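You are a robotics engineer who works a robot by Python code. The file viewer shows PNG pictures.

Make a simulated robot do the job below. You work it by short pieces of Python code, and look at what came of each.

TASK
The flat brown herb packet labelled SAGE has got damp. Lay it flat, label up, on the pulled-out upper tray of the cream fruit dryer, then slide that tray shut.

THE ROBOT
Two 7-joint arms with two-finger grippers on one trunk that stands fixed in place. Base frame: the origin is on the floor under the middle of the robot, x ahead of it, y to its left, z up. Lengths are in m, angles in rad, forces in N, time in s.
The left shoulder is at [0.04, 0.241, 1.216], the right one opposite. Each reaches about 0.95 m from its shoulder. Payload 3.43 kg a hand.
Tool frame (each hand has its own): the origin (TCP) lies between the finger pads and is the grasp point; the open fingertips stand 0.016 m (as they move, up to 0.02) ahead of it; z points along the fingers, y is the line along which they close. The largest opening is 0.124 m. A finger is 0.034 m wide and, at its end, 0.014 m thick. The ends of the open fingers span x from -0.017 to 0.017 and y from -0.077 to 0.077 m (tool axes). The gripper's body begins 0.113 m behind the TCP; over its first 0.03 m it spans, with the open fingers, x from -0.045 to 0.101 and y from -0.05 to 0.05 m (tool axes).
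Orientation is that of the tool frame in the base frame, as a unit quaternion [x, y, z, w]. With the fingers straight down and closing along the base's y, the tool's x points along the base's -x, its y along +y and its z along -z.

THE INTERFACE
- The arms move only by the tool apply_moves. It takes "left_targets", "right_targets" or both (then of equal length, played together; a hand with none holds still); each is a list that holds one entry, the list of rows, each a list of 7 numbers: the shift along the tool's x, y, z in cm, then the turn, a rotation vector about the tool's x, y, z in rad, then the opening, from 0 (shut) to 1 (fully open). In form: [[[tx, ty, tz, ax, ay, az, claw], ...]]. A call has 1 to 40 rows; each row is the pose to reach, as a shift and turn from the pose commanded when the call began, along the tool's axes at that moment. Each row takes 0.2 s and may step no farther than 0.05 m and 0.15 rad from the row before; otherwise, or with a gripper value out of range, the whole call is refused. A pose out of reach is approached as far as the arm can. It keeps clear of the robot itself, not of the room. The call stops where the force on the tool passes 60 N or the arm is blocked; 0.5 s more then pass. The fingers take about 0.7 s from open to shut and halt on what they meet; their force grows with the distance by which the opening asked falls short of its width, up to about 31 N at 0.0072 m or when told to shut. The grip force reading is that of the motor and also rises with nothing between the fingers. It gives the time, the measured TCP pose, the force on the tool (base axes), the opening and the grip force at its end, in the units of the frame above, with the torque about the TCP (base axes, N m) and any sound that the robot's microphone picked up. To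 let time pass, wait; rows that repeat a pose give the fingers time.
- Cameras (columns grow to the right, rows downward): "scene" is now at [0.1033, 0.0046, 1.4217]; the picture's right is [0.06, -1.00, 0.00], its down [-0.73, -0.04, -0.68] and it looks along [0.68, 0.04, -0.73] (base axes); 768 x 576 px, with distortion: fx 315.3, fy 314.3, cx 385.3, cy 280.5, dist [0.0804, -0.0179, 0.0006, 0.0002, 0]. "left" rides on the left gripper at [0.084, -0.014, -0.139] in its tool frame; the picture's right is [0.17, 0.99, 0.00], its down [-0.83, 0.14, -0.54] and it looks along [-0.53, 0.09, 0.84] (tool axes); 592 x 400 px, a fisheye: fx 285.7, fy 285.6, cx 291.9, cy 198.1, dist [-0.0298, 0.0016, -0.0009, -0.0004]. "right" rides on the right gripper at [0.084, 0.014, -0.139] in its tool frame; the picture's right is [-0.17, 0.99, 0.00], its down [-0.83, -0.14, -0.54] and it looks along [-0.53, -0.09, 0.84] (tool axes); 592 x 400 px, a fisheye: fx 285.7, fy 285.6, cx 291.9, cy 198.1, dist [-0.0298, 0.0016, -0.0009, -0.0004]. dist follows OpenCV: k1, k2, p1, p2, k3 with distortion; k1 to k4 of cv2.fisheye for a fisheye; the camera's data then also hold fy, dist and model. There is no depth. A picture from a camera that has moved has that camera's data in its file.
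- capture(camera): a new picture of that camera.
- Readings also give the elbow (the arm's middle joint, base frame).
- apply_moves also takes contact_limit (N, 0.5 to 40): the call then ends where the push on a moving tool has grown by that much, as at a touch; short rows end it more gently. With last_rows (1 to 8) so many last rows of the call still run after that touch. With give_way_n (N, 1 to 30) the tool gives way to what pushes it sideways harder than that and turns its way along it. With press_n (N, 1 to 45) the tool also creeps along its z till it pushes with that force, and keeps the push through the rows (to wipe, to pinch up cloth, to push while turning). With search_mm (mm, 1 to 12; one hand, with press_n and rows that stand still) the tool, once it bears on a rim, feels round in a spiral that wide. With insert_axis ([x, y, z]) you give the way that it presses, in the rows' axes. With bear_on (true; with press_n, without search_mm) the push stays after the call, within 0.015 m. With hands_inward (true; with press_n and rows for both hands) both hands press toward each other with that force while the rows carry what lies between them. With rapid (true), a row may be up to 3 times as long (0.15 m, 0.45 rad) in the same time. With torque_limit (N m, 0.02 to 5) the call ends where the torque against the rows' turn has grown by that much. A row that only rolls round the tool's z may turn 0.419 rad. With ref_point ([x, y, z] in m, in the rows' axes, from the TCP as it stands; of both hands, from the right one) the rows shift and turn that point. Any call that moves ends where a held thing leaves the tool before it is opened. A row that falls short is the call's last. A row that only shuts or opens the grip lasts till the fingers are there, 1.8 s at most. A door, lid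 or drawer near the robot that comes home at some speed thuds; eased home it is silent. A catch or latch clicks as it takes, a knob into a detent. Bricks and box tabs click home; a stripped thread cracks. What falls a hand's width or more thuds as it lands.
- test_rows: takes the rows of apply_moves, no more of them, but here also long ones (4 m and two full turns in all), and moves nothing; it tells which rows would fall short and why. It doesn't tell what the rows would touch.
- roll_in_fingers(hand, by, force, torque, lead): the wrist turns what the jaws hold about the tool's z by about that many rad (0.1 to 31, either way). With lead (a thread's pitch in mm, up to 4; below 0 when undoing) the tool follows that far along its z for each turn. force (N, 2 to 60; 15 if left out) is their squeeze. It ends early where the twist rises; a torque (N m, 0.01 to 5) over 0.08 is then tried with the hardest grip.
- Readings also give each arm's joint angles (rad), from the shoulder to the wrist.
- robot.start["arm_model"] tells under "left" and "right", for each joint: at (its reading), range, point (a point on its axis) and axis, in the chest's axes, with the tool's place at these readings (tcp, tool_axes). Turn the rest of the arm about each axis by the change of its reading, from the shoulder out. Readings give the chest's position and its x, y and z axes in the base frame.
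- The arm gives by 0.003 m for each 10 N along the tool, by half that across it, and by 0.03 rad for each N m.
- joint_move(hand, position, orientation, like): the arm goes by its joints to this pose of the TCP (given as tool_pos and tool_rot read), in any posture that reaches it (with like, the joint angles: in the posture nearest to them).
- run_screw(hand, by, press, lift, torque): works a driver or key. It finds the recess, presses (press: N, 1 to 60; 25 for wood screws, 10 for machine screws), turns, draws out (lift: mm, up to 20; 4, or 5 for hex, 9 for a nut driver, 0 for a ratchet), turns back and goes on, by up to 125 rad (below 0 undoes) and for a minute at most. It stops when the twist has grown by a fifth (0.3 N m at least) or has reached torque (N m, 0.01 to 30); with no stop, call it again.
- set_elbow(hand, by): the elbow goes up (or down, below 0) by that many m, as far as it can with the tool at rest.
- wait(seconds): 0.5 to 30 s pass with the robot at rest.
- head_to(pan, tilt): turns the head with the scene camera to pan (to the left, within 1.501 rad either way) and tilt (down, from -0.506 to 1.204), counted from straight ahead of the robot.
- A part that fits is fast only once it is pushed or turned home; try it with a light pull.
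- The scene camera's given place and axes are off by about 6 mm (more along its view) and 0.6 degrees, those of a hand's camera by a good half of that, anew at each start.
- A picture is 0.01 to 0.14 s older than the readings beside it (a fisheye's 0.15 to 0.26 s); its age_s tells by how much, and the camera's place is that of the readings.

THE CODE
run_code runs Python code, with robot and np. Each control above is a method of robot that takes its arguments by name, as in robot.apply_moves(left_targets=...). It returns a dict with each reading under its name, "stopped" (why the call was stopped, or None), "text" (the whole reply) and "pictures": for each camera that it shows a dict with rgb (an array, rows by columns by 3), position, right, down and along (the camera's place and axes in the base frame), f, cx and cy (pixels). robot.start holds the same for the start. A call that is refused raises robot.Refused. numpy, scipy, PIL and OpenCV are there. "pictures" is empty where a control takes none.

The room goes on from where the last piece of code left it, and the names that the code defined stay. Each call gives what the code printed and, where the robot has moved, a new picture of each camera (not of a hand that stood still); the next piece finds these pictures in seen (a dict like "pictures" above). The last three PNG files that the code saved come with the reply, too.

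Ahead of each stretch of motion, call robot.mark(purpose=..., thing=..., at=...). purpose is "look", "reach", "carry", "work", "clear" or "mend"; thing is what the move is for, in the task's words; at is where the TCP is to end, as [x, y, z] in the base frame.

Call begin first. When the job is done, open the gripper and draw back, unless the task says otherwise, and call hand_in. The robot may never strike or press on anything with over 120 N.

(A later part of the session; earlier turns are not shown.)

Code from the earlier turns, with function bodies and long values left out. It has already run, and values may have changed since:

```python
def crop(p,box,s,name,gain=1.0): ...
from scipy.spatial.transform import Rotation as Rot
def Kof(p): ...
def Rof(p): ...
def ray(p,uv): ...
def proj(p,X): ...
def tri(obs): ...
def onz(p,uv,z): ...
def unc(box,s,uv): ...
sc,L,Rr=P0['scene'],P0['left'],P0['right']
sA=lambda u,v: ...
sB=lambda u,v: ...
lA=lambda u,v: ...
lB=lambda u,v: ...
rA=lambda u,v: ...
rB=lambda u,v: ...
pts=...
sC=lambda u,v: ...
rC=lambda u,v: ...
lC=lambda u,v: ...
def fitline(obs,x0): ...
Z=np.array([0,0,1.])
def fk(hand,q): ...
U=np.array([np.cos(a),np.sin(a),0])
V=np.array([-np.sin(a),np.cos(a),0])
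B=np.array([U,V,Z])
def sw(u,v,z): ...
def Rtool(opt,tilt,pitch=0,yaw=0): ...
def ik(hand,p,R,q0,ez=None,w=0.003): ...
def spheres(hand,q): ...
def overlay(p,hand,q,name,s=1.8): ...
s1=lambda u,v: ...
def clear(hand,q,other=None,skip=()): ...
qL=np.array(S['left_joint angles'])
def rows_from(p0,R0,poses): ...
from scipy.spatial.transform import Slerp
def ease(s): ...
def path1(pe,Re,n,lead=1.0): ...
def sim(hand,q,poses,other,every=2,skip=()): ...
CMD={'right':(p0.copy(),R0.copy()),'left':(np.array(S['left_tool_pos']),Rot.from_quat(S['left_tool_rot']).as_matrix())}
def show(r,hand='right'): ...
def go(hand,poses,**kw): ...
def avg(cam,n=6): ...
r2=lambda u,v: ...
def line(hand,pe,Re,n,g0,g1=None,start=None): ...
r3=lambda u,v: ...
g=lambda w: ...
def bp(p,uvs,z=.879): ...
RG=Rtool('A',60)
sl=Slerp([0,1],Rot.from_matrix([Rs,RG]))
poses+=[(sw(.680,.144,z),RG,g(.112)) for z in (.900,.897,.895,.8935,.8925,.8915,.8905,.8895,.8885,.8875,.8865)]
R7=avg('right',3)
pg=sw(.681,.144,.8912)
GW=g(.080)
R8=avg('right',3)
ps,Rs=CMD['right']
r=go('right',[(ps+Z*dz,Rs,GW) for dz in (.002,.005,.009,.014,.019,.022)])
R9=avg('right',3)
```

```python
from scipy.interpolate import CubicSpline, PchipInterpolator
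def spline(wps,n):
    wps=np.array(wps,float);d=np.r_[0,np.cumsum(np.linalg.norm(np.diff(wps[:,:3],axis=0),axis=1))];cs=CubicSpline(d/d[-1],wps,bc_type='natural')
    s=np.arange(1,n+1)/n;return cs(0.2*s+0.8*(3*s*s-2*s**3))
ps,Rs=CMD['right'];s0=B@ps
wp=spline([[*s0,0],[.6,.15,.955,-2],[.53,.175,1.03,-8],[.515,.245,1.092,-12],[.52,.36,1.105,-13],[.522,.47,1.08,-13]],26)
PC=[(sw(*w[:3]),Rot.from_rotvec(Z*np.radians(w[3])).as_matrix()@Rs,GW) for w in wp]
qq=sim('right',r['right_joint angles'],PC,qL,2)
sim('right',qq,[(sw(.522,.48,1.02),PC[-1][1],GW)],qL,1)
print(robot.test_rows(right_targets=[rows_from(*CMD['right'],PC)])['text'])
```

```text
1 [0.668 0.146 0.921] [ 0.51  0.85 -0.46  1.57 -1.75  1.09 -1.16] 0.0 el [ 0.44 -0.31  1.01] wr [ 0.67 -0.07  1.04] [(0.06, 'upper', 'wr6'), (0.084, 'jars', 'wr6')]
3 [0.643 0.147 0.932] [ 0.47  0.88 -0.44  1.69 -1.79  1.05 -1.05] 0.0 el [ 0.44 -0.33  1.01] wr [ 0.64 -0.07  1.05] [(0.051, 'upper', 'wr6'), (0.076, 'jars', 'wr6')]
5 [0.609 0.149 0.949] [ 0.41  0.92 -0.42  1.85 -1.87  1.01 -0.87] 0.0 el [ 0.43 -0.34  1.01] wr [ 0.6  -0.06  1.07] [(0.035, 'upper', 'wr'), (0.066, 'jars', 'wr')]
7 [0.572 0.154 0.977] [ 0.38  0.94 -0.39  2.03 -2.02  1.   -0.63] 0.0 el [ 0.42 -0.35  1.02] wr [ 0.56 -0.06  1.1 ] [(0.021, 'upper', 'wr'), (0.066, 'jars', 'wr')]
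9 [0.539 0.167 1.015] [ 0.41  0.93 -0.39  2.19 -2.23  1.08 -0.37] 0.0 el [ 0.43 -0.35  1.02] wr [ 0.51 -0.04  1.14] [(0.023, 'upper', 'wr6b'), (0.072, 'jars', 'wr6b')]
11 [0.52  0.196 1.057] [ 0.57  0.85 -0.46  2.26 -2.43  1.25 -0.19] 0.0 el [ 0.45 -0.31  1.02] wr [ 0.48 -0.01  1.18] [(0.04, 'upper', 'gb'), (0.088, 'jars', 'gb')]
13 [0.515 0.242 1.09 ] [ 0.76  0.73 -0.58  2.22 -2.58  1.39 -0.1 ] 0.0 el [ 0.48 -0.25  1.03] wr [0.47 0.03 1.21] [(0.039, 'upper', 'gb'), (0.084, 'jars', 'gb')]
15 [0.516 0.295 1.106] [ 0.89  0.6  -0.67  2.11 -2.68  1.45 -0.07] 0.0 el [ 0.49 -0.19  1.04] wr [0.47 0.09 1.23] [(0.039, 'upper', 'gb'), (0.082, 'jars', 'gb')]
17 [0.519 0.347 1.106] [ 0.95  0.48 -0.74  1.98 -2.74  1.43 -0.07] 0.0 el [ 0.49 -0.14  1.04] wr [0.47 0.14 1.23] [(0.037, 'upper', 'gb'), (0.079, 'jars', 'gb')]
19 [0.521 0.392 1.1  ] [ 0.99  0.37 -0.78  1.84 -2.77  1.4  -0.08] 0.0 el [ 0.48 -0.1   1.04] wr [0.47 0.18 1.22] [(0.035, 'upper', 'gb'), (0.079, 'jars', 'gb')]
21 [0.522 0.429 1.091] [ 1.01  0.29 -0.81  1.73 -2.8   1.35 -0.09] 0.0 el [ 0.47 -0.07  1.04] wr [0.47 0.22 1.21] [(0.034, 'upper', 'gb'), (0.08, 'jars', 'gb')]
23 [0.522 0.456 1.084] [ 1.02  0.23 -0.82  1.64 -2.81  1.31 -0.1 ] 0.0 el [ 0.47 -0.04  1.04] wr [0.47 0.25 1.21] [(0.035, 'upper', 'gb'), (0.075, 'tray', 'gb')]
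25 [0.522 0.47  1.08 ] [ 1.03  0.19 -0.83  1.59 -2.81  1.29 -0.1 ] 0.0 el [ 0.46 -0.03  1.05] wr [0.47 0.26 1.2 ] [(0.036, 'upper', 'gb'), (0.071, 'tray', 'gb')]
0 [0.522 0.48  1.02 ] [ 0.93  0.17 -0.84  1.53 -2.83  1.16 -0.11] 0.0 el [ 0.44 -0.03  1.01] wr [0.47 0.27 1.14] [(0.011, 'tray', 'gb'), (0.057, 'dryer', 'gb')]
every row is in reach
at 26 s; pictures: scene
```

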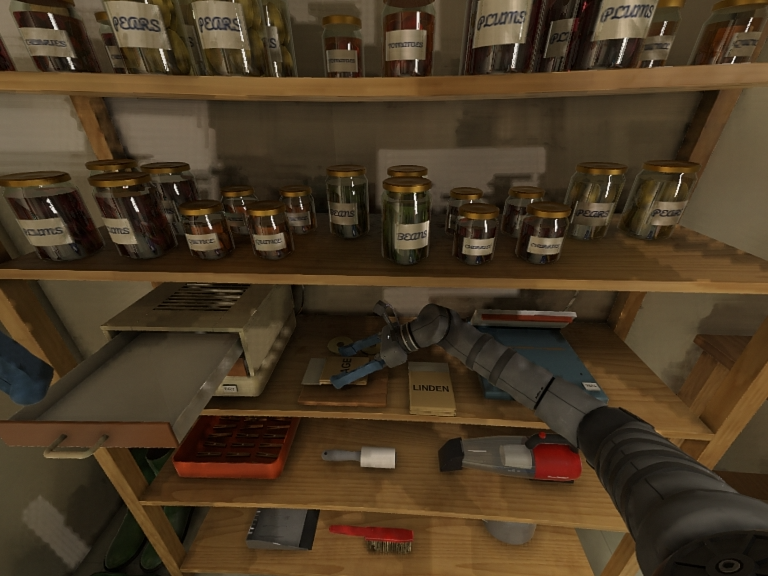

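```python
wp=spline([[*s0,0],[.6,.15,.948,-3],[.527,.175,1.022,-9],[.513,.245,1.09,-12],[.517,.36,1.105,-12],[.52,.47,1.085,-11]],26)
PC=[(sw(*w[:3]),Rot.from_rotvec(Z*np.radians(w[3])).as_matrix()@Rs,GW) for w in wp]
robot.mark(purpose='carry',thing='herb packet labelled SAGE',at=PC[-1][0].tolist())
r=go('right',PC)
R10=avg('right',3);crop(R10,(60,0,592,400),2.6,'a.png',1.8)
sc10=avg('scene',3);crop(sc10,(0,240,330,480),4.2,'b.png',1.6)
L10=avg('left',3);crop(L10,(100,140,360,380),5,'c.png',1.6)
```

```text
stopped None t 31.5 tcp [0.5197 0.4691 1.0855] cmd [0.52  0.47  1.085] roterr [-0.0047 -0.0044  0.0008]
F [-0.4684 -0.2016 -0.6   ] T [0.01, 0.04, 0.03] w 0.0823 grip 5.3 q [ 1.073  0.23  -0.878  1.587 -2.726  1.243 -0.087] elbow [ 0.474  -0.04    1.0597]
[(0.033, 'upper', 'gb'), (0.077, 'tray', 'gb'), (0.079, 'jars', 'gb')]
["right joints allow a turn about the tool's z of: [3.316, -4.887]"]
at 32 s; pictures: scene, right, a.png, b.png, c.png
```

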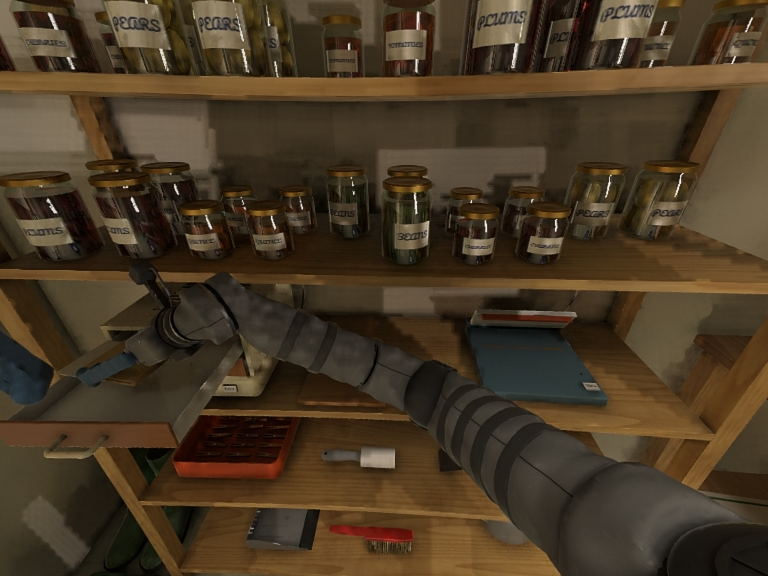

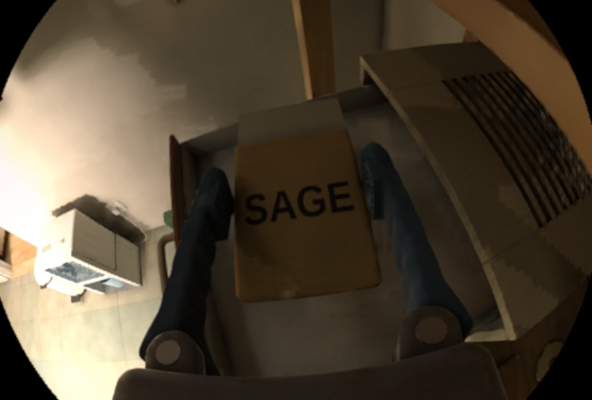

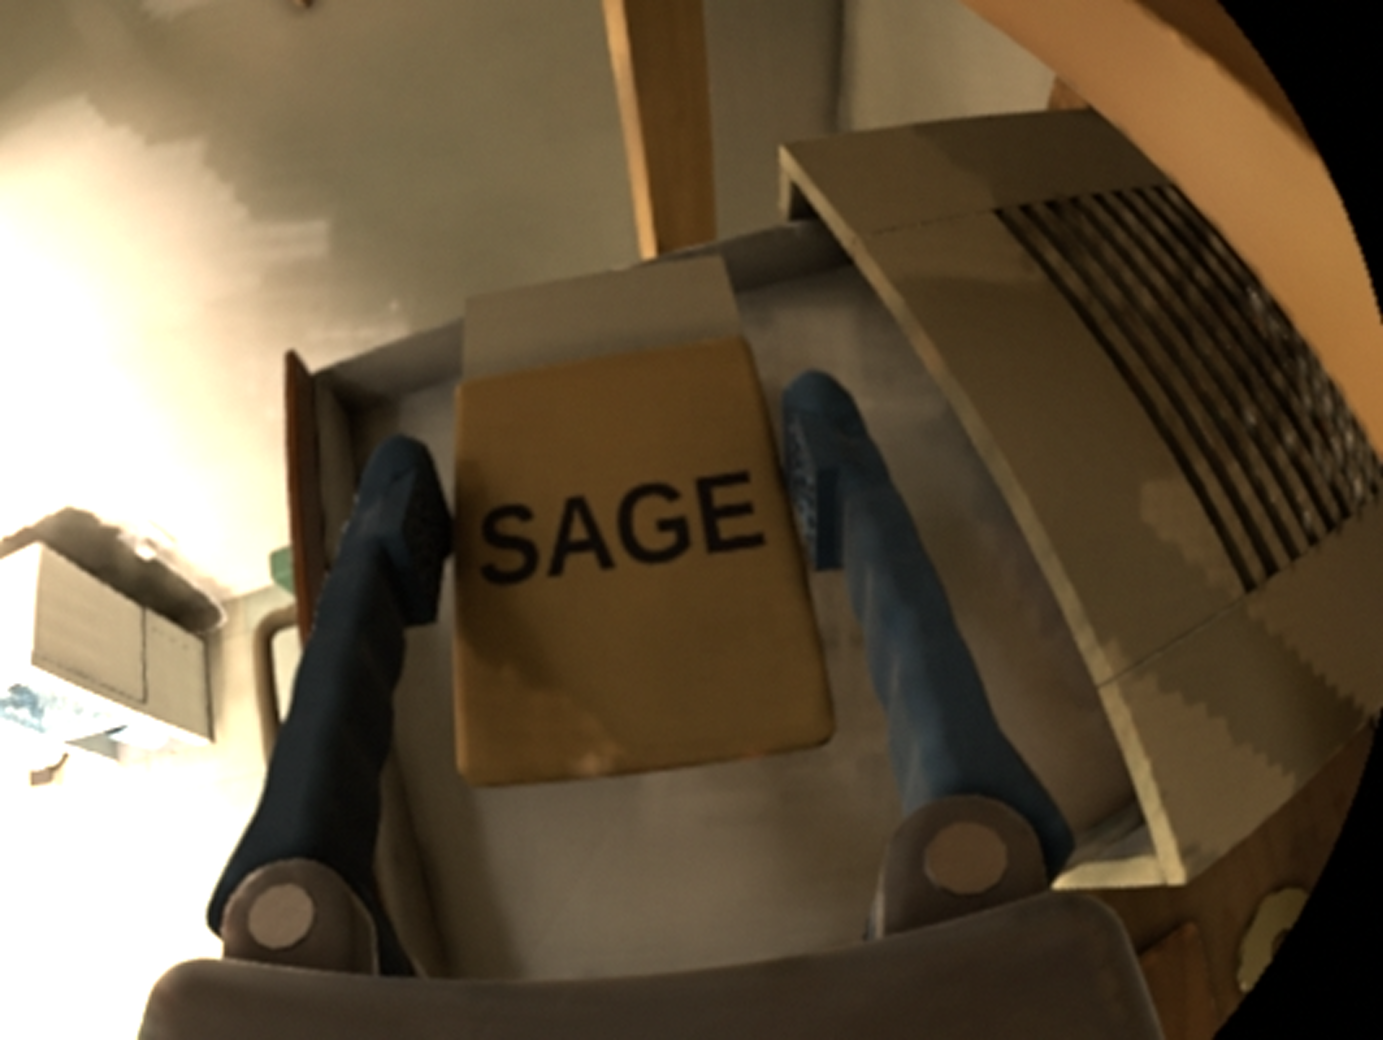

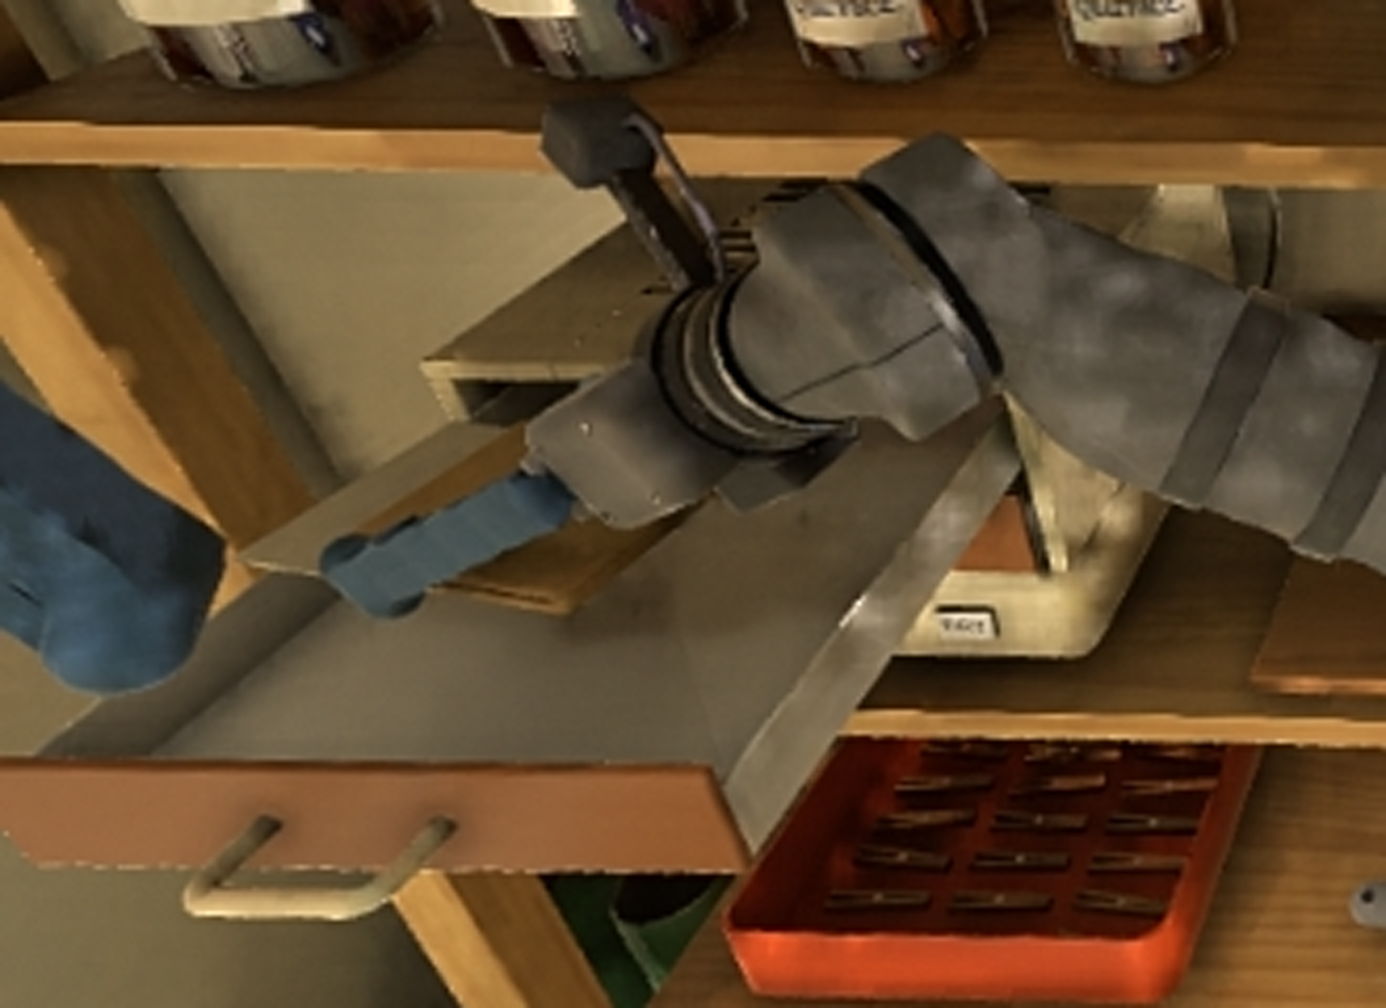

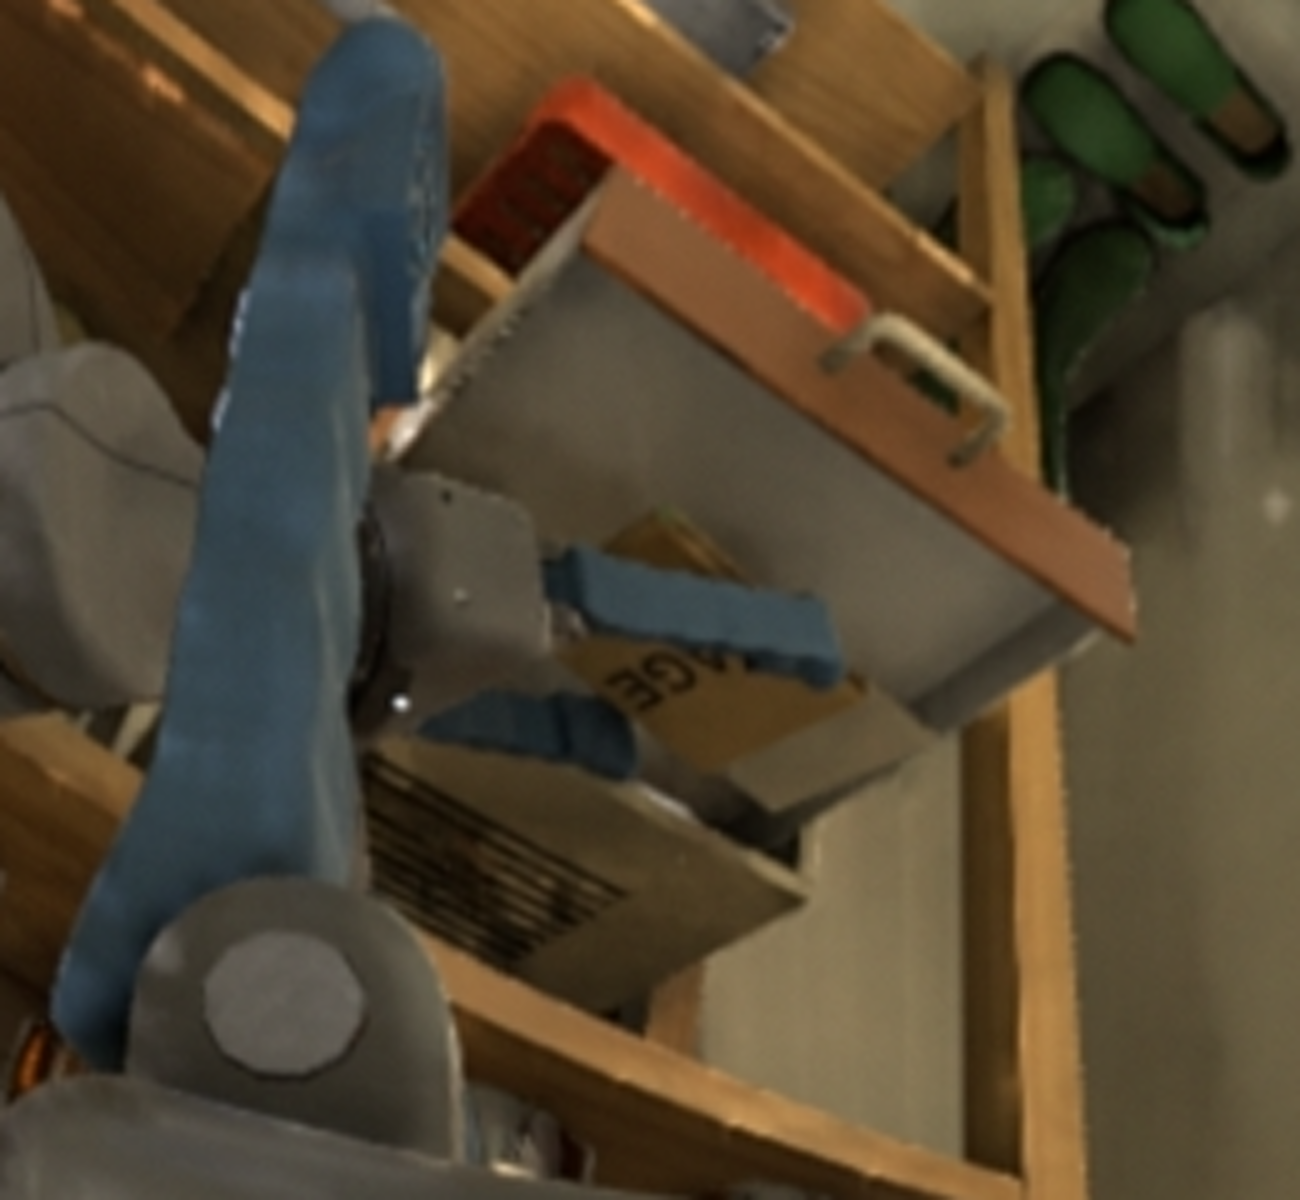

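```python
r10=lambda u,v:(R10,unc((60,0),2.6,(u,v)))
for k,o in {'trayTL':r10(290,350),'dryTL':r10(782,146),'dryTR':r10(1184,882),'hL':r10(262,630)}.items():
    X,res=tri(pts[k]+[o]);print(k,B@X,np.round(res,1))
    X,res=tri([x for x in pts[k] if x[0] is not sc]+[o]);print('   hands only',B@X,res.round(1))
def onv(p,uv,v):
    o,d=ray(p,uv);return B@(o+d*(v-o@V)/(d@V))
for v in (.585,.595):
  print('left wall top',onv(*r10(400,342),v),onv(*r10(760,235),v),onv(*lB(700,686),v))
  print('left wall foot',onv(*r10(430,390),v),onv(*r10(800,278),v),onv(*lB(700,625),v))
print('right wall top',onv(*sB(650,515),.355),onv(*rB(790,335),.355),'bottom',onv(*sB(650,590),.355))
```

```text
trayTL [0.4226 0.6029 1.0389] [ 1.9 -1.   1.3 -1.2  1.5  0.5  0.3  0.1]
   hands only [0.4236 0.6003 1.041 ] [ 0.1 -0.8  1.   1.2  0.3  0.3]
dryTL [0.6294 0.6147 1.0557] [ 1.6 -1.1  1.5 -0.9 -0.1  0. ]
   hands only [0.6263 0.6082 1.061 ] [-0.1 -0.6  0.  -0.3]
dryTR [0.6281 0.3338 1.0575] [ 1.4 -1.  -0.8  1.1 -1.1 -0.2]
   hands only [0.6283 0.3335 1.0579] [-0.9  1.3 -0.6 -0. ]
hL [0.3929 0.5014 1.015 ] [ 2.4 -0.8  1.6 -0.5  1.1 -0.1  0.2  0.1]
   hands only [0.3941 0.5    1.0167] [0.6 0.1 0.7 0.7 0.4 0.5]
left wall top [0.4679 0.585  1.0387] [0.6068 0.585  1.0383] [0.5097 0.585  1.0468]
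left wall foot [0.4692 0.585  1.008 ] [0.6254 0.585  1.0089] [0.51   0.585  1.0131]
left wall top [0.4653 0.595  1.0291] [0.6113 0.595  1.0286] [0.5202 0.595  1.0348]
left wall foot [0.4666 0.595  0.9967] [0.6309 0.595  0.9977] [0.5205 0.595  1.0001]
right wall top [0.5224 0.355  1.0226] [0.5362 0.355  0.985 ] bottom [0.526  0.355  0.9756]
at 32 s; pictures: none, as the robot has not moved
```

```python
RP=Rtool('A',58,0,-8)
pa=sw(.523,.477,1.042)
robot.mark(purpose='carry',thing='herb packet labelled SAGE',at=sw(.523,.477,1.027).tolist())
poses=line('right',pa,RP,7,GW)+[(sw(.523,.477,z),RP,GW) for z in np.arange(1.039,1.0155,-.002)]
print(robot.test_rows(right_targets=[rows_from(*CMD['right'],poses)])['text'])
r=go('right',poses,contact_limit=3)
R11=avg('right',3);crop(R11,(60,0,592,400),2.6,'a.png',1.8)
crop(avg('scene',3),(0,240,330,480),4.2,'b.png',1.6)
crop(avg('left',3),(100,140,360,380),5,'c.png',1.6)
```

```text
every row is in reach
stopped stopped in row 19 (right hand): the force on the tool changed by as much as was asked; the commanded pose now lies on the row's line, as far along as the tool got t 36.2 tcp [0.523  0.4773 1.0221] cmd [0.523  0.4773 1.0221] roterr [0. 0. 0.]
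F [0.298  0.4485 1.3   ] T [0.0, -0.07, 0.01] w 0.0823 grip 6.0 q [ 1.009  0.218 -0.901  1.494 -2.655  1.141 -0.169] elbow [ 0.4626 -0.0418  1.038 ]
[(0.018, 'tray', 'gb'), (0.037, 'upper', 'wr6b'), (0.049, 'dryer', 'gb')]
["right joints allow a turn about the tool's z of: [3.491, -4.712]", "stopped in row 19 (right hand): the force on the tool changed by as much as was asked; the commanded pose now lies on the row's line, as far along as the tool got"]
at 36 s; pictures: scene, right, a.png, b.png, c.png
```

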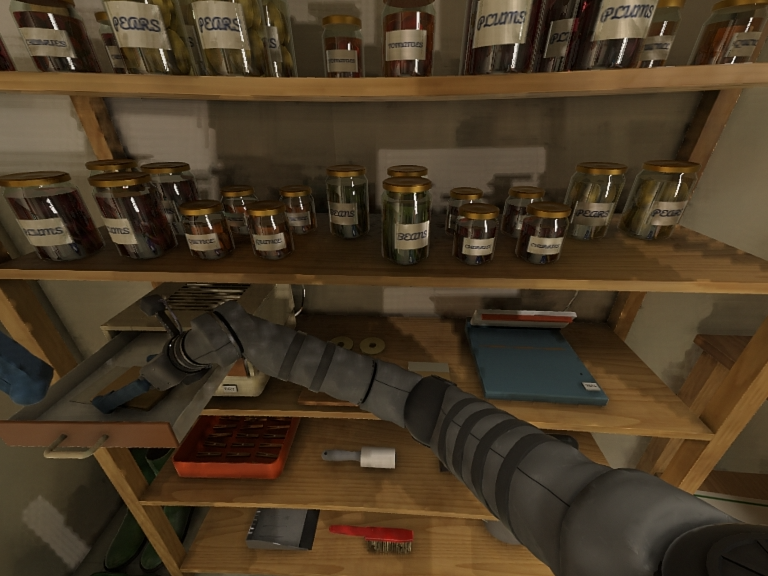

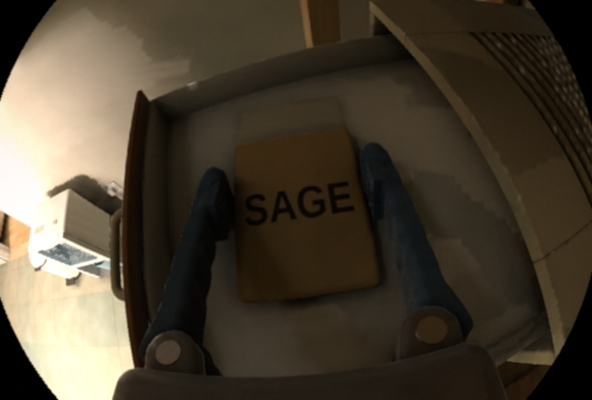

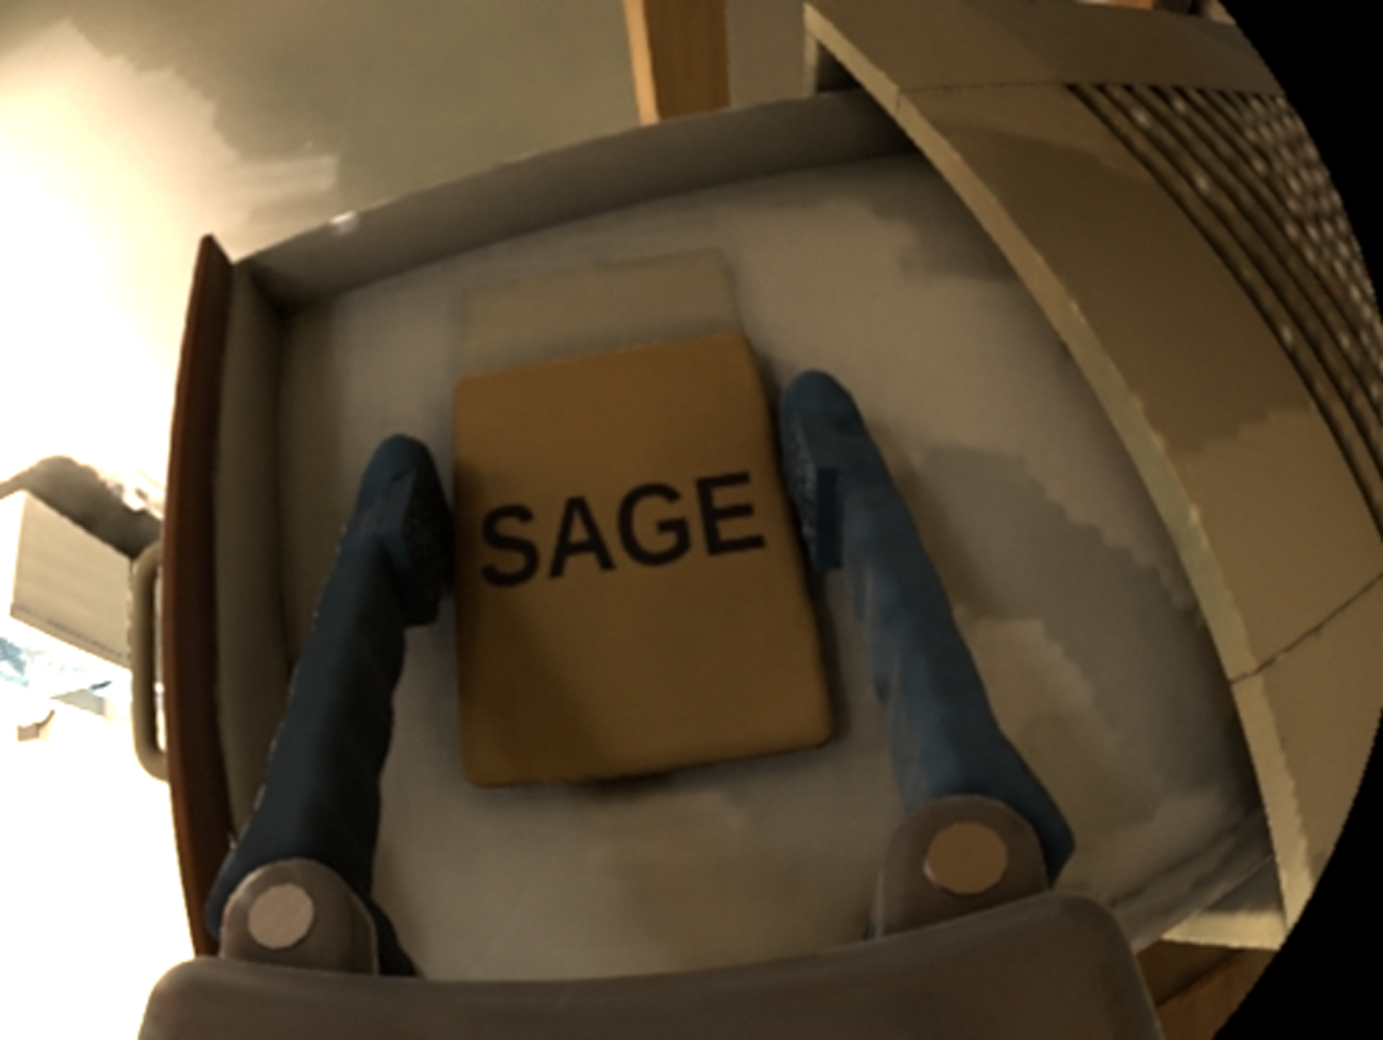

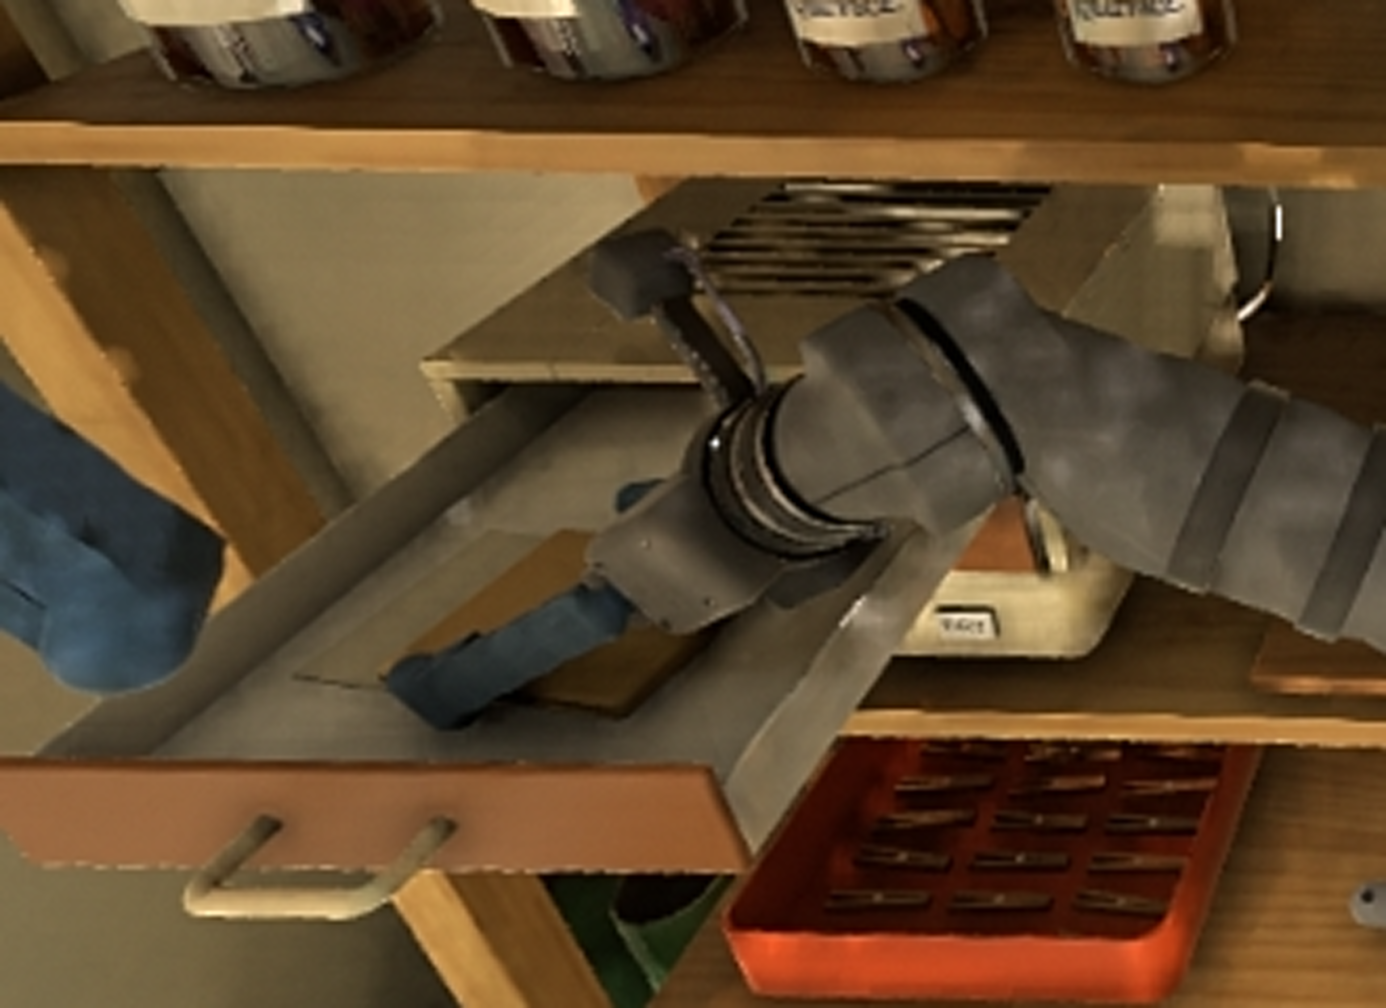

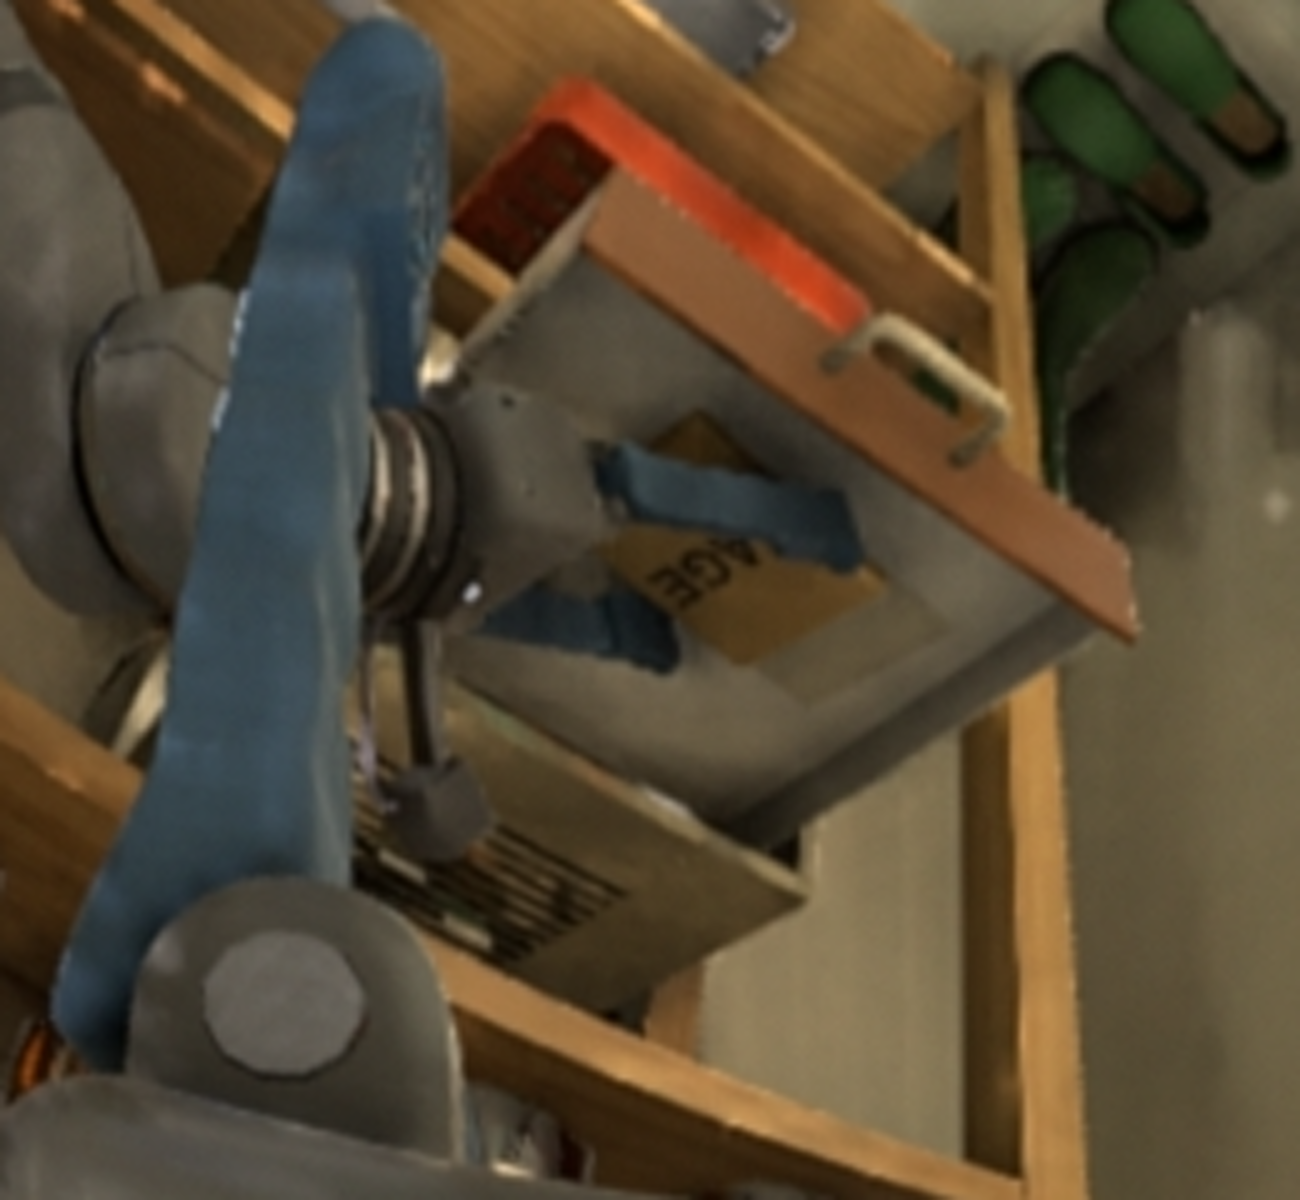

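```python
r11=lambda u,v:(R11,unc((60,0),2.6,(u,v)))
for k,o in {'trayTL':[r10(290,350),r11(206,235),lB(886,592)],'dryTL':[r10(782,146),r11(808,3),lB(556,848)],'dryTR':[r10(1184,882),r11(1300,935),rB(700,503)],'hL':[r10(262,630),r11(143,570),lB(752,360),rB(1105,268)],'hR':[r11(148,758),lB(637,273),rB(1055,243)]}.items():
    X,res=tri(o);print(k,B@X,res.round(1))
CMD['right']=(sw(.523,.477,1.0218),RP.copy())
wp=spline([[.523,.477,1.0235,58,-8],[.519,.475,1.055,60,-9],[.475,.468,1.083,72,-19],[.40,.462,1.083,77,-34],[.358,.46,1.058,77,-43],[.355,.46,1.02,76,-45]],18)
gs=[g(.118)]*6+list(np.linspace(g(.118),0,9)[1:])+[0]*4
PR=[(sw(*w[:3]),Rtool('A',w[3],0,w[4]),gg) for w,gg in zip(wp,gs)]
qq=sim('right',r['right_joint angles'],PR,qL,1)
def handpts(p,R,w):
    o=[]
    for sy in(-1,1):
        for t in np.linspace(0,1,8):
            for x in(-.017,.017):
                for dy in(0,.015): o.append([x,sy*((w/2+dy)*(1-t)+(.03+dy*1.4)*t),.02*(1-t)-.113*t])
    for y in np.linspace(-.065,.065,7):
        for z in(-.113,-.143):o.append([-.045,y,z])
    return (np.array(o)@R.T+p)@B.T
for i,(p,R,gg) in enumerate(PR):
    d=[]
    for w in (gg*.124,PR[max(0,i-2)][2]*.124):
        H=handpts(p,R,w)
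        for lo,hi in(((.42,.34,.99),(.432,.605,1.042)),((.388,.44,1.01),(.42,.51,1.022)),((.42,.345,.99),(.63,.355,1.035))):
            d.append(np.linalg.norm(np.maximum(0,np.maximum(np.array(lo)-H,H-np.array(hi))),axis=1).min())
    print(i,round(gg,2),np.round(d,3))
sim('right',qq,[(sw(u,.46,1.02),PR[-1][1],0) for u in np.linspace(.38,.585,6)],qL,1,('tray',))
print(robot.test_rows(right_targets=[rows_from(*CMD['right'],PR+[(sw(.59,.46,1.02),PR[-1][1],0)])])['text'])
```

```text
trayTL [0.4233 0.5988 1.0424] [-0.6  0.6  0.4 -0.8 -0.2 -0.7]
dryTL [0.6281 0.6108 1.0584] [ 0.5  0.2 -0.2 -0.5  0.4 -0.8]
dryTR [0.6311 0.3336 1.0519] [-2.4 -1.9  1.7  1.2 -1.9 -0.4]
hL [0.3937 0.4984 1.0176] [-0.3  1.9  0.5 -1.3  0.2 -0.2  0.6  0.6]
hR [0.3943 0.4437 1.0178] [-0.2 -0.3 -0.2 -0.8 -0.5  0.3]
0 [0.523 0.477 1.028] [ 1.02  0.22 -0.9   1.49 -2.65  1.14 -0.18] 0.0 el [ 0.46 -0.04  1.04] wr [0.49 0.27 1.16] [(0.024, 'tray', 'gb'), (0.036, 'upper', 'wr6b')]
1 [0.523 0.476 1.036] [ 1.03  0.22 -0.9   1.5  -2.65  1.15 -0.17] 0.0 el [ 0.47 -0.04  1.04] wr [0.49 0.27 1.16] [(0.032, 'tray', 'gb'), (0.036, 'upper', 'wr6b')]
2 [0.522 0.476 1.047] [ 1.04  0.22 -0.89  1.52 -2.66  1.17 -0.16] 0.0 el [ 0.47 -0.04  1.05] wr [0.49 0.27 1.17] [(0.039, 'upper', 'wr6b'), (0.041, 'tray', 'gb')]
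3 [0.517 0.475 1.058] [ 1.03  0.22 -0.88  1.56 -2.7   1.17 -0.11] 0.0 el [ 0.47 -0.04  1.04] wr [0.48 0.26 1.18] [(0.041, 'upper', 'gb'), (0.049, 'tray', 'gb')]
4 [0.507 0.473 1.069] [ 0.99  0.22 -0.87  1.63 -2.81  1.17 -0.02] 0.0 el [ 0.46 -0.04  1.03] wr [0.46 0.26 1.18] [(0.052, 'tray', 'gb'), (0.054, 'upper', 'gb')]
5 [0.492 0.47  1.077] [ 1.32  0.38 -1.38  1.72 -2.86  0.9   0.68] 0.001 el [ 0.51 -0.07  1.13] wr [0.43 0.25 1.17] [(0.041, 'upper', 'fa'), (0.052, 'tray', 'gb')]
6 [0.474 0.468 1.083] [ 1.46  0.39 -1.52  1.74 -2.86  0.88  0.88] 0.032 el [ 0.52 -0.07  1.18] wr [0.42 0.25 1.18] [(0.03, 'upper', 'fa'), (0.066, 'tray', 'gb')]
7 [0.455 0.466 1.087] [ 1.87  0.25 -1.94  1.77 -2.86  0.89  1.39] 0.056 el [ 0.49 -0.03  1.31] wr [0.38 0.27 1.21] [(0.036, 'other', 'wr-tip'), (0.086, 'tray', 'gb')]
8 [0.436 0.464 1.088] [ 2.43 -0.4  -2.54  1.8  -2.86  0.91  2.47] 0.054 el [0.27 0.09 1.45] wr [0.29 0.29 1.18] [(-0.027, 'other', 'fa-tip'), (0.077, 'tray', 'gb')]
9 [0.417 0.463 1.087] [ 2.41 -0.4  -2.5   1.84 -2.86  1.03  2.42] 0.04 el [0.27 0.09 1.44] wr [0.27 0.28 1.17] [(-0.024, 'other', 'fa-tip'), (0.079, 'tray', 'gb')]
10 [0.398 0.462 1.083] [ 2.38 -0.4  -2.44  1.86 -2.86  1.16  2.35] 0.027 el [0.28 0.09 1.44] wr [0.25 0.28 1.16] [(-0.018, 'other', 'fa-tip'), (0.082, 'tray', 'gb')]
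11 [0.38  0.461 1.076] [ 2.33 -0.4  -2.38  1.87 -2.86  1.3   2.25] 0.018 el [0.29 0.1  1.42] wr [0.23 0.28 1.15] [(-0.01, 'other', 'fa-tip'), (0.09, 'tray', 'gb')]
12 [0.366 0.46  1.067] [ 2.27 -0.4  -2.33  1.85 -2.86  1.43  2.14] 0.016 el [0.3  0.11 1.41] wr [0.21 0.29 1.14] [(-0.003, 'other', 'fa-tip'), (0.099, 'tray', 'gb')]
13 [0.357 0.46  1.056] [ 2.21 -0.4  -2.3   1.83 -2.86  1.5   2.08] 0.018 el [0.3  0.11 1.4 ] wr [0.2  0.29 1.13] [(-0.005, 'other', 'fa-tip'), (0.104, 'tray', 'gb')]
14 [0.354 0.46  1.044] [ 2.18 -0.4  -2.29  1.82 -2.86  1.52  2.05] 0.022 el [0.31 0.12 1.39] wr [0.19 0.29 1.13] [(-0.007, 'other', 'fa-tip'), (0.103, 'tray', 'gb')]
15 [0.354 0.46  1.033] [ 2.15 -0.4  -2.29  1.8  -2.86  1.53  2.03] 0.025 el [0.31 0.12 1.38] wr [0.19 0.3  1.12] [(-0.007, 'other', 'fa-tip'), (0.1, 'tray', 'gb')]
16 [0.355 0.46  1.025] [ 2.13 -0.4  -2.29  1.8  -2.86  1.53  2.03] 0.027 el [0.31 0.12 1.37] wr [0.19 0.3  1.11] [(-0.007, 'other', 'fa-tip'), (0.097, 'tray', 'gb')]
17 [0.355 0.46  1.02 ] [ 2.12 -0.4  -2.3   1.79 -2.86  1.53  2.03] 0.029 el [0.31 0.12 1.37] wr [0.19 0.3  1.11] [(-0.006, 'other', 'fa-tip'), (0.096, 'tray', 'gb')]
0 0.95 [0.013 0.032 0.015 0.013 0.032 0.015]
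1 0.95 [0.018 0.031 0.022 0.018 0.031 0.022]
2 0.95 [0.018 0.03  0.032 0.018 0.03  0.032]
3 0.95 [0.014 0.028 0.039 0.014 0.028 0.039]
4 0.95 [0.006 0.028 0.043 0.006 0.028 0.043]
5 0.95 [0.012 0.032 0.043 0.012 0.032 0.043]
6 0.83 [0.019 0.039 0.04  0.019 0.039 0.04 ]
7 0.71 [0.023 0.043 0.038 0.027 0.043 0.038]
8 0.59 [0.027 0.045 0.037 0.029 0.045 0.037]
9 0.48 [0.029 0.044 0.039 0.031 0.044 0.039]
10 0.36 [0.02  0.04  0.05  0.02  0.041 0.05 ]
11 0.24 [0.015 0.033 0.066 0.013 0.033 0.061]
12 0.12 [0.028 0.024 0.078 0.017 0.024 0.071]
13 0.0 [0.041 0.016 0.088 0.031 0.013 0.08 ]
14 0 [0.041 0.012 0.09  0.036 0.007 0.086]
15 0 [0.039 0.012 0.09  0.039 0.012 0.09 ]
16 0 [0.038 0.014 0.09  0.038 0.014 0.09 ]
17 0 [0.038 0.011 0.089 0.038 0.011 0.089]
0 [0.38 0.46 1.02] [ 2.13 -0.4  -2.36  1.77 -2.86  1.47  2.08] 0.024 el [0.32 0.12 1.37] wr [0.22 0.3  1.11] [(-0.009, 'other', 'fa-tip'), (0.25, 'top', 'el')]
1 [0.421 0.46  1.02 ] [ 2.14 -0.4  -2.45  1.74 -2.86  1.37  2.18] 0.02 el [0.32 0.12 1.37] wr [0.25 0.3  1.1 ] [(-0.009, 'other', 'fa-tip'), (0.231, 'upper', 'gb')]
2 [0.462 0.46  1.02 ] [ 2.15 -0.4  -2.55  1.7  -2.86  1.26  2.28] 0.018 el [0.32 0.12 1.37] wr [0.29 0.3  1.1 ] [(-0.003, 'other', 'fa-tip'), (0.194, 'dryer', 'gb')]
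3 [0.503 0.46  1.02 ] [ 2.11 -0.34 -2.57  1.64 -2.86  1.21  2.23] 0.025 el [0.34 0.11 1.37] wr [0.32 0.31 1.1 ] [(0.014, 'other', 'fa-tip'), (0.16, 'dryer', 'gb')]
4 [0.544 0.46  1.02 ] [ 2.06 -0.26 -2.57  1.56 -2.86  1.12  2.17] 0.032 el [0.37 0.1  1.36] wr [0.36 0.32 1.11] [(0.043, 'other', 'fa-tip'), (0.118, 'upper', 'cam')]
5 [0.585 0.46  1.02 ] [ 2.01 -0.19 -2.57  1.47 -2.86  1.03  2.13] 0.036 el [0.39 0.08 1.34] wr [0.41 0.32 1.11] [(0.074, 'upper', 'cam'), (0.076, 'other', 'fa-tip')]
right hand would fall short: row 6, 7, 8, 9, 10, 11, 12, 13, 14, 15, 16, 17, 18, 19 (row 6: joint 5 at its end (1 is at the shoulder); short by 0.003 m and 0.017 rad; another posture of the arm reaches the last pose)
at 36 s; pictures: scene
```

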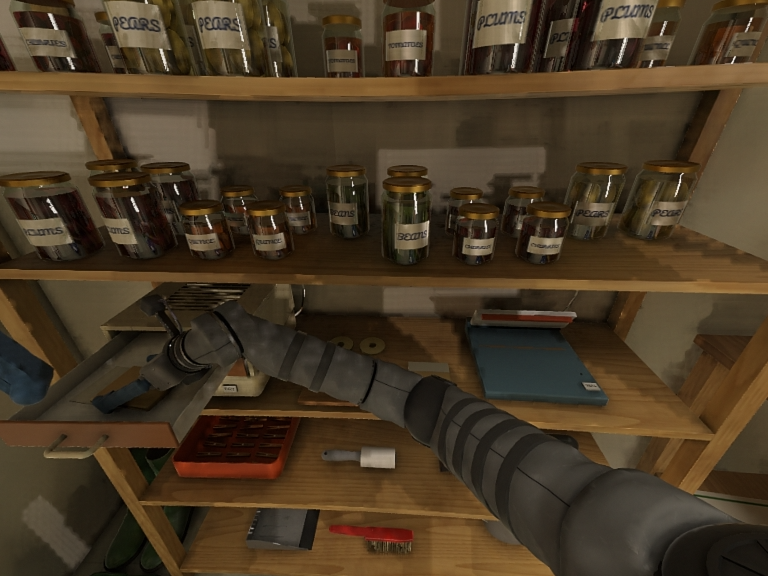

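```python
def Rleft(pitch,roll=0,yaw=0):
    R=np.c_[-U,V,-Z]
    return Rot.from_rotvec(Z*np.radians(yaw)).as_matrix()@Rot.from_rotvec(-V*np.radians(pitch)).as_matrix()@R@Rot.from_rotvec([0,0,np.radians(roll)]).as_matrix()
qR=np.array(r['right_joint angles'])
qRe,_=ik('right',sw(.505,.25,1.085),RP,qR,None,.002)
for pitch,roll,yaw in ((70,0,0),(70,0,20),(30,0,0),(70,180,0),(70,-90,0),(70,90,0)):
    Re=Rleft(pitch,roll,yaw);print(pitch,roll,yaw,'rot',Rot.from_matrix(Re@CMD['left'][1].T).magnitude())
    PL=line('left',sw(.34,.471,1.024),Re,16,1,0)
    qq=sim('left',qL,PL,qRe,8,('tray',));sim('left',qq,[(sw(u,.471,1.024),Re,0) for u in np.linspace(.38,.58,4)],qRe,4,('tray',))
    print(robot.test_rows(left_targets=[rows_from(*CMD['left'],PL)])['text'])
```

```text
70 0 0 rot 1.3471215598068311
7 [0.293 0.403 1.15 ] [ 1.93  1.03 -1.5   2.34 -2.13  1.58 -2.51] 0.0 el [-0.11  0.58  1.29] wr [0.15 0.38 1.35] [(0.233, 'other', 'gb-tip'), (0.347, 'upper', 'gb')]
15 [0.34  0.471 1.024] [ 0.79  1.27 -1.06  2.29 -2.86  0.55 -2.38] 0.0 el [-0.21  0.56  1.13] wr [0.11 0.47 1.11] [(0.227, 'other', 'gb-tip'), (0.366, 'upper', 'gb')]
3 [0.58  0.471 1.024] [ 1.14  0.63 -1.24  1.61 -2.67  0.6  -2.65] 0.0 el [0.02 0.54 1.09] wr [0.35 0.47 1.11] [(0.113, 'other', 'gb-tip'), (0.134, 'dryer', 'gb')]
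every row is in reach
70 0 20 rot 1.2454141684438909
7 [0.293 0.403 1.15 ] [ 2.    0.93 -1.57  2.36 -2.26  1.73 -2.33] 0.0 el [-0.08  0.57  1.32] wr [0.16 0.35 1.35] [(0.215, 'other', 'gb-tip'), (0.334, 'upper', 'gb')]
15 [0.34  0.471 1.024] [ 0.16  0.8  -0.2   2.35 -2.86  1.11 -3.  ] 0.052 el [-0.19  0.47  0.96] wr [0.1  0.45 1.11] [(0.226, 'other', 'gb-tip'), (0.364, 'upper', 'gb')]
3 [0.58  0.471 1.024] [ 1.87  0.39 -2.18  1.62 -2.86  0.82 -1.59] 0.047 el [0.11 0.51 1.3 ] wr [0.39 0.4  1.15] [(0.082, 'other', 'wr6-tip'), (0.091, 'upper', 'gb')]
left hand would fall short: row 12, 13, 14, 15, 16 (row 12: joint 4, 5 at its end (1 is at the shoulder); short by 0.006 m and 0.035 rad; another posture of the arm reaches the last pose)
30 0 0 rot 0.7969603037040592
7 [0.293 0.403 1.15 ] [ 2.01  0.85 -1.59  2.06 -1.93  1.84 -2.78] 0.0 el [-0.05  0.57  1.33] wr [0.23 0.39 1.39] [(0.219, 'other', 'gb-tip'), (0.309, 'upper', 'gb')]
15 [0.34  0.471 1.024] [ 1.69  1.03 -1.65  2.08 -2.11  1.29 -2.99] 0.0 el [-0.1   0.59  1.24] wr [0.22 0.47 1.24] [(0.188, 'other', 'gb-tip'), (0.294, 'upper', 'gb')]
3 [0.58  0.471 1.024] [ 1.91  0.33 -2.12  1.29 -1.57  0.85 -3.  ] 0.021 el [0.12 0.49 1.32] wr [0.44 0.45 1.23] [(0.066, 'upper', 'gb'), (0.105, 'dryer', 'gb')]
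every row is in reach
70 180 0 rot 2.6462254010966753
7 [0.293 0.403 1.15 ] [ 1.64  1.16 -1.31  2.06 -1.49  1.36 -1.49] 0.0 el [-0.14  0.59  1.24] wr [0.17 0.51 1.33] [(0.276, 'other', 'gb-tip'), (0.32, 'upper', 'gb')]
15 [0.34  0.471 1.024] [ 0.75  1.26 -1.02  2.29 -2.85  0.55  0.74] 0.0 el [-0.21  0.56  1.13] wr [0.11 0.47 1.11] [(0.227, 'other', 'gb-tip'), (0.34, 'upper', 'cam')]
3 [0.58  0.471 1.024] [ 1.12  0.63 -1.21  1.61 -2.67  0.62  0.46] 0.0 el [0.02 0.54 1.09] wr [0.35 0.47 1.11] [(0.101, 'upper', 'cam'), (0.113, 'other', 'gb-tip')]
every row is in reach
70 -90 0 rot 1.5165244705103296
7 [0.293 0.403 1.15 ] [ 1.76  1.12 -1.35  2.23 -1.86  1.44 -1.95] 0.0 el [-0.13  0.58  1.26] wr [0.15 0.44 1.35] [(0.256, 'other', 'gb-tip'), (0.336, 'upper', 'gb')]
15 [0.34  0.471 1.024] [ 0.79  1.27 -1.06  2.29 -2.86  0.55 -0.81] 0.0 el [-0.21  0.56  1.13] wr [0.11 0.47 1.11] [(0.214, 'other', 'cam-tip'), (0.347, 'upper', 'gb')]
3 [0.58  0.471 1.024] [ 1.14  0.63 -1.24  1.61 -2.67  0.6  -1.08] 0.0 el [0.02 0.54 1.09] wr [0.35 0.47 1.11] [(0.075, 'other', 'cam-tip'), (0.115, 'upper', 'gb')]
every row is in reach
70 90 0 rot 2.3634593025728408
7 [0.293 0.403 1.15 ] [ 2.25  0.83 -1.85  2.42 -2.31  1.66 -3.  ] 0.0 el [-0.07  0.55  1.38] wr [0.16 0.31 1.34] [(0.212, 'other', 'gb-tip'), (0.347, 'upper', 'gb')]
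15 [0.34  0.471 1.024] [ 2.27  0.98 -2.57  2.08 -2.86  0.12 -3.  ] 0.104 el [-0.12  0.57  1.34] wr [0.17 0.52 1.18] [(0.241, 'other', 'gb-tip'), (0.283, 'upper', 'gb')]
3 [0.58  0.471 1.024] [ 1.9   0.48 -2.27  1.51 -2.86  0.2  -3.  ] 0.049 el [0.08 0.53 1.3 ] wr [0.38 0.49 1.15] [(0.082, 'upper', 'gb'), (0.116, 'dryer', 'gb')]
left hand would fall short: row 10, 11, 12, 13, 14, 15, 16 (row 10: joint 4, 7 at its end (1 is at the shoulder); short by 0.011 m and 0.087 rad; another posture of the arm reaches the last pose)
at 36 s; pictures: scene
```

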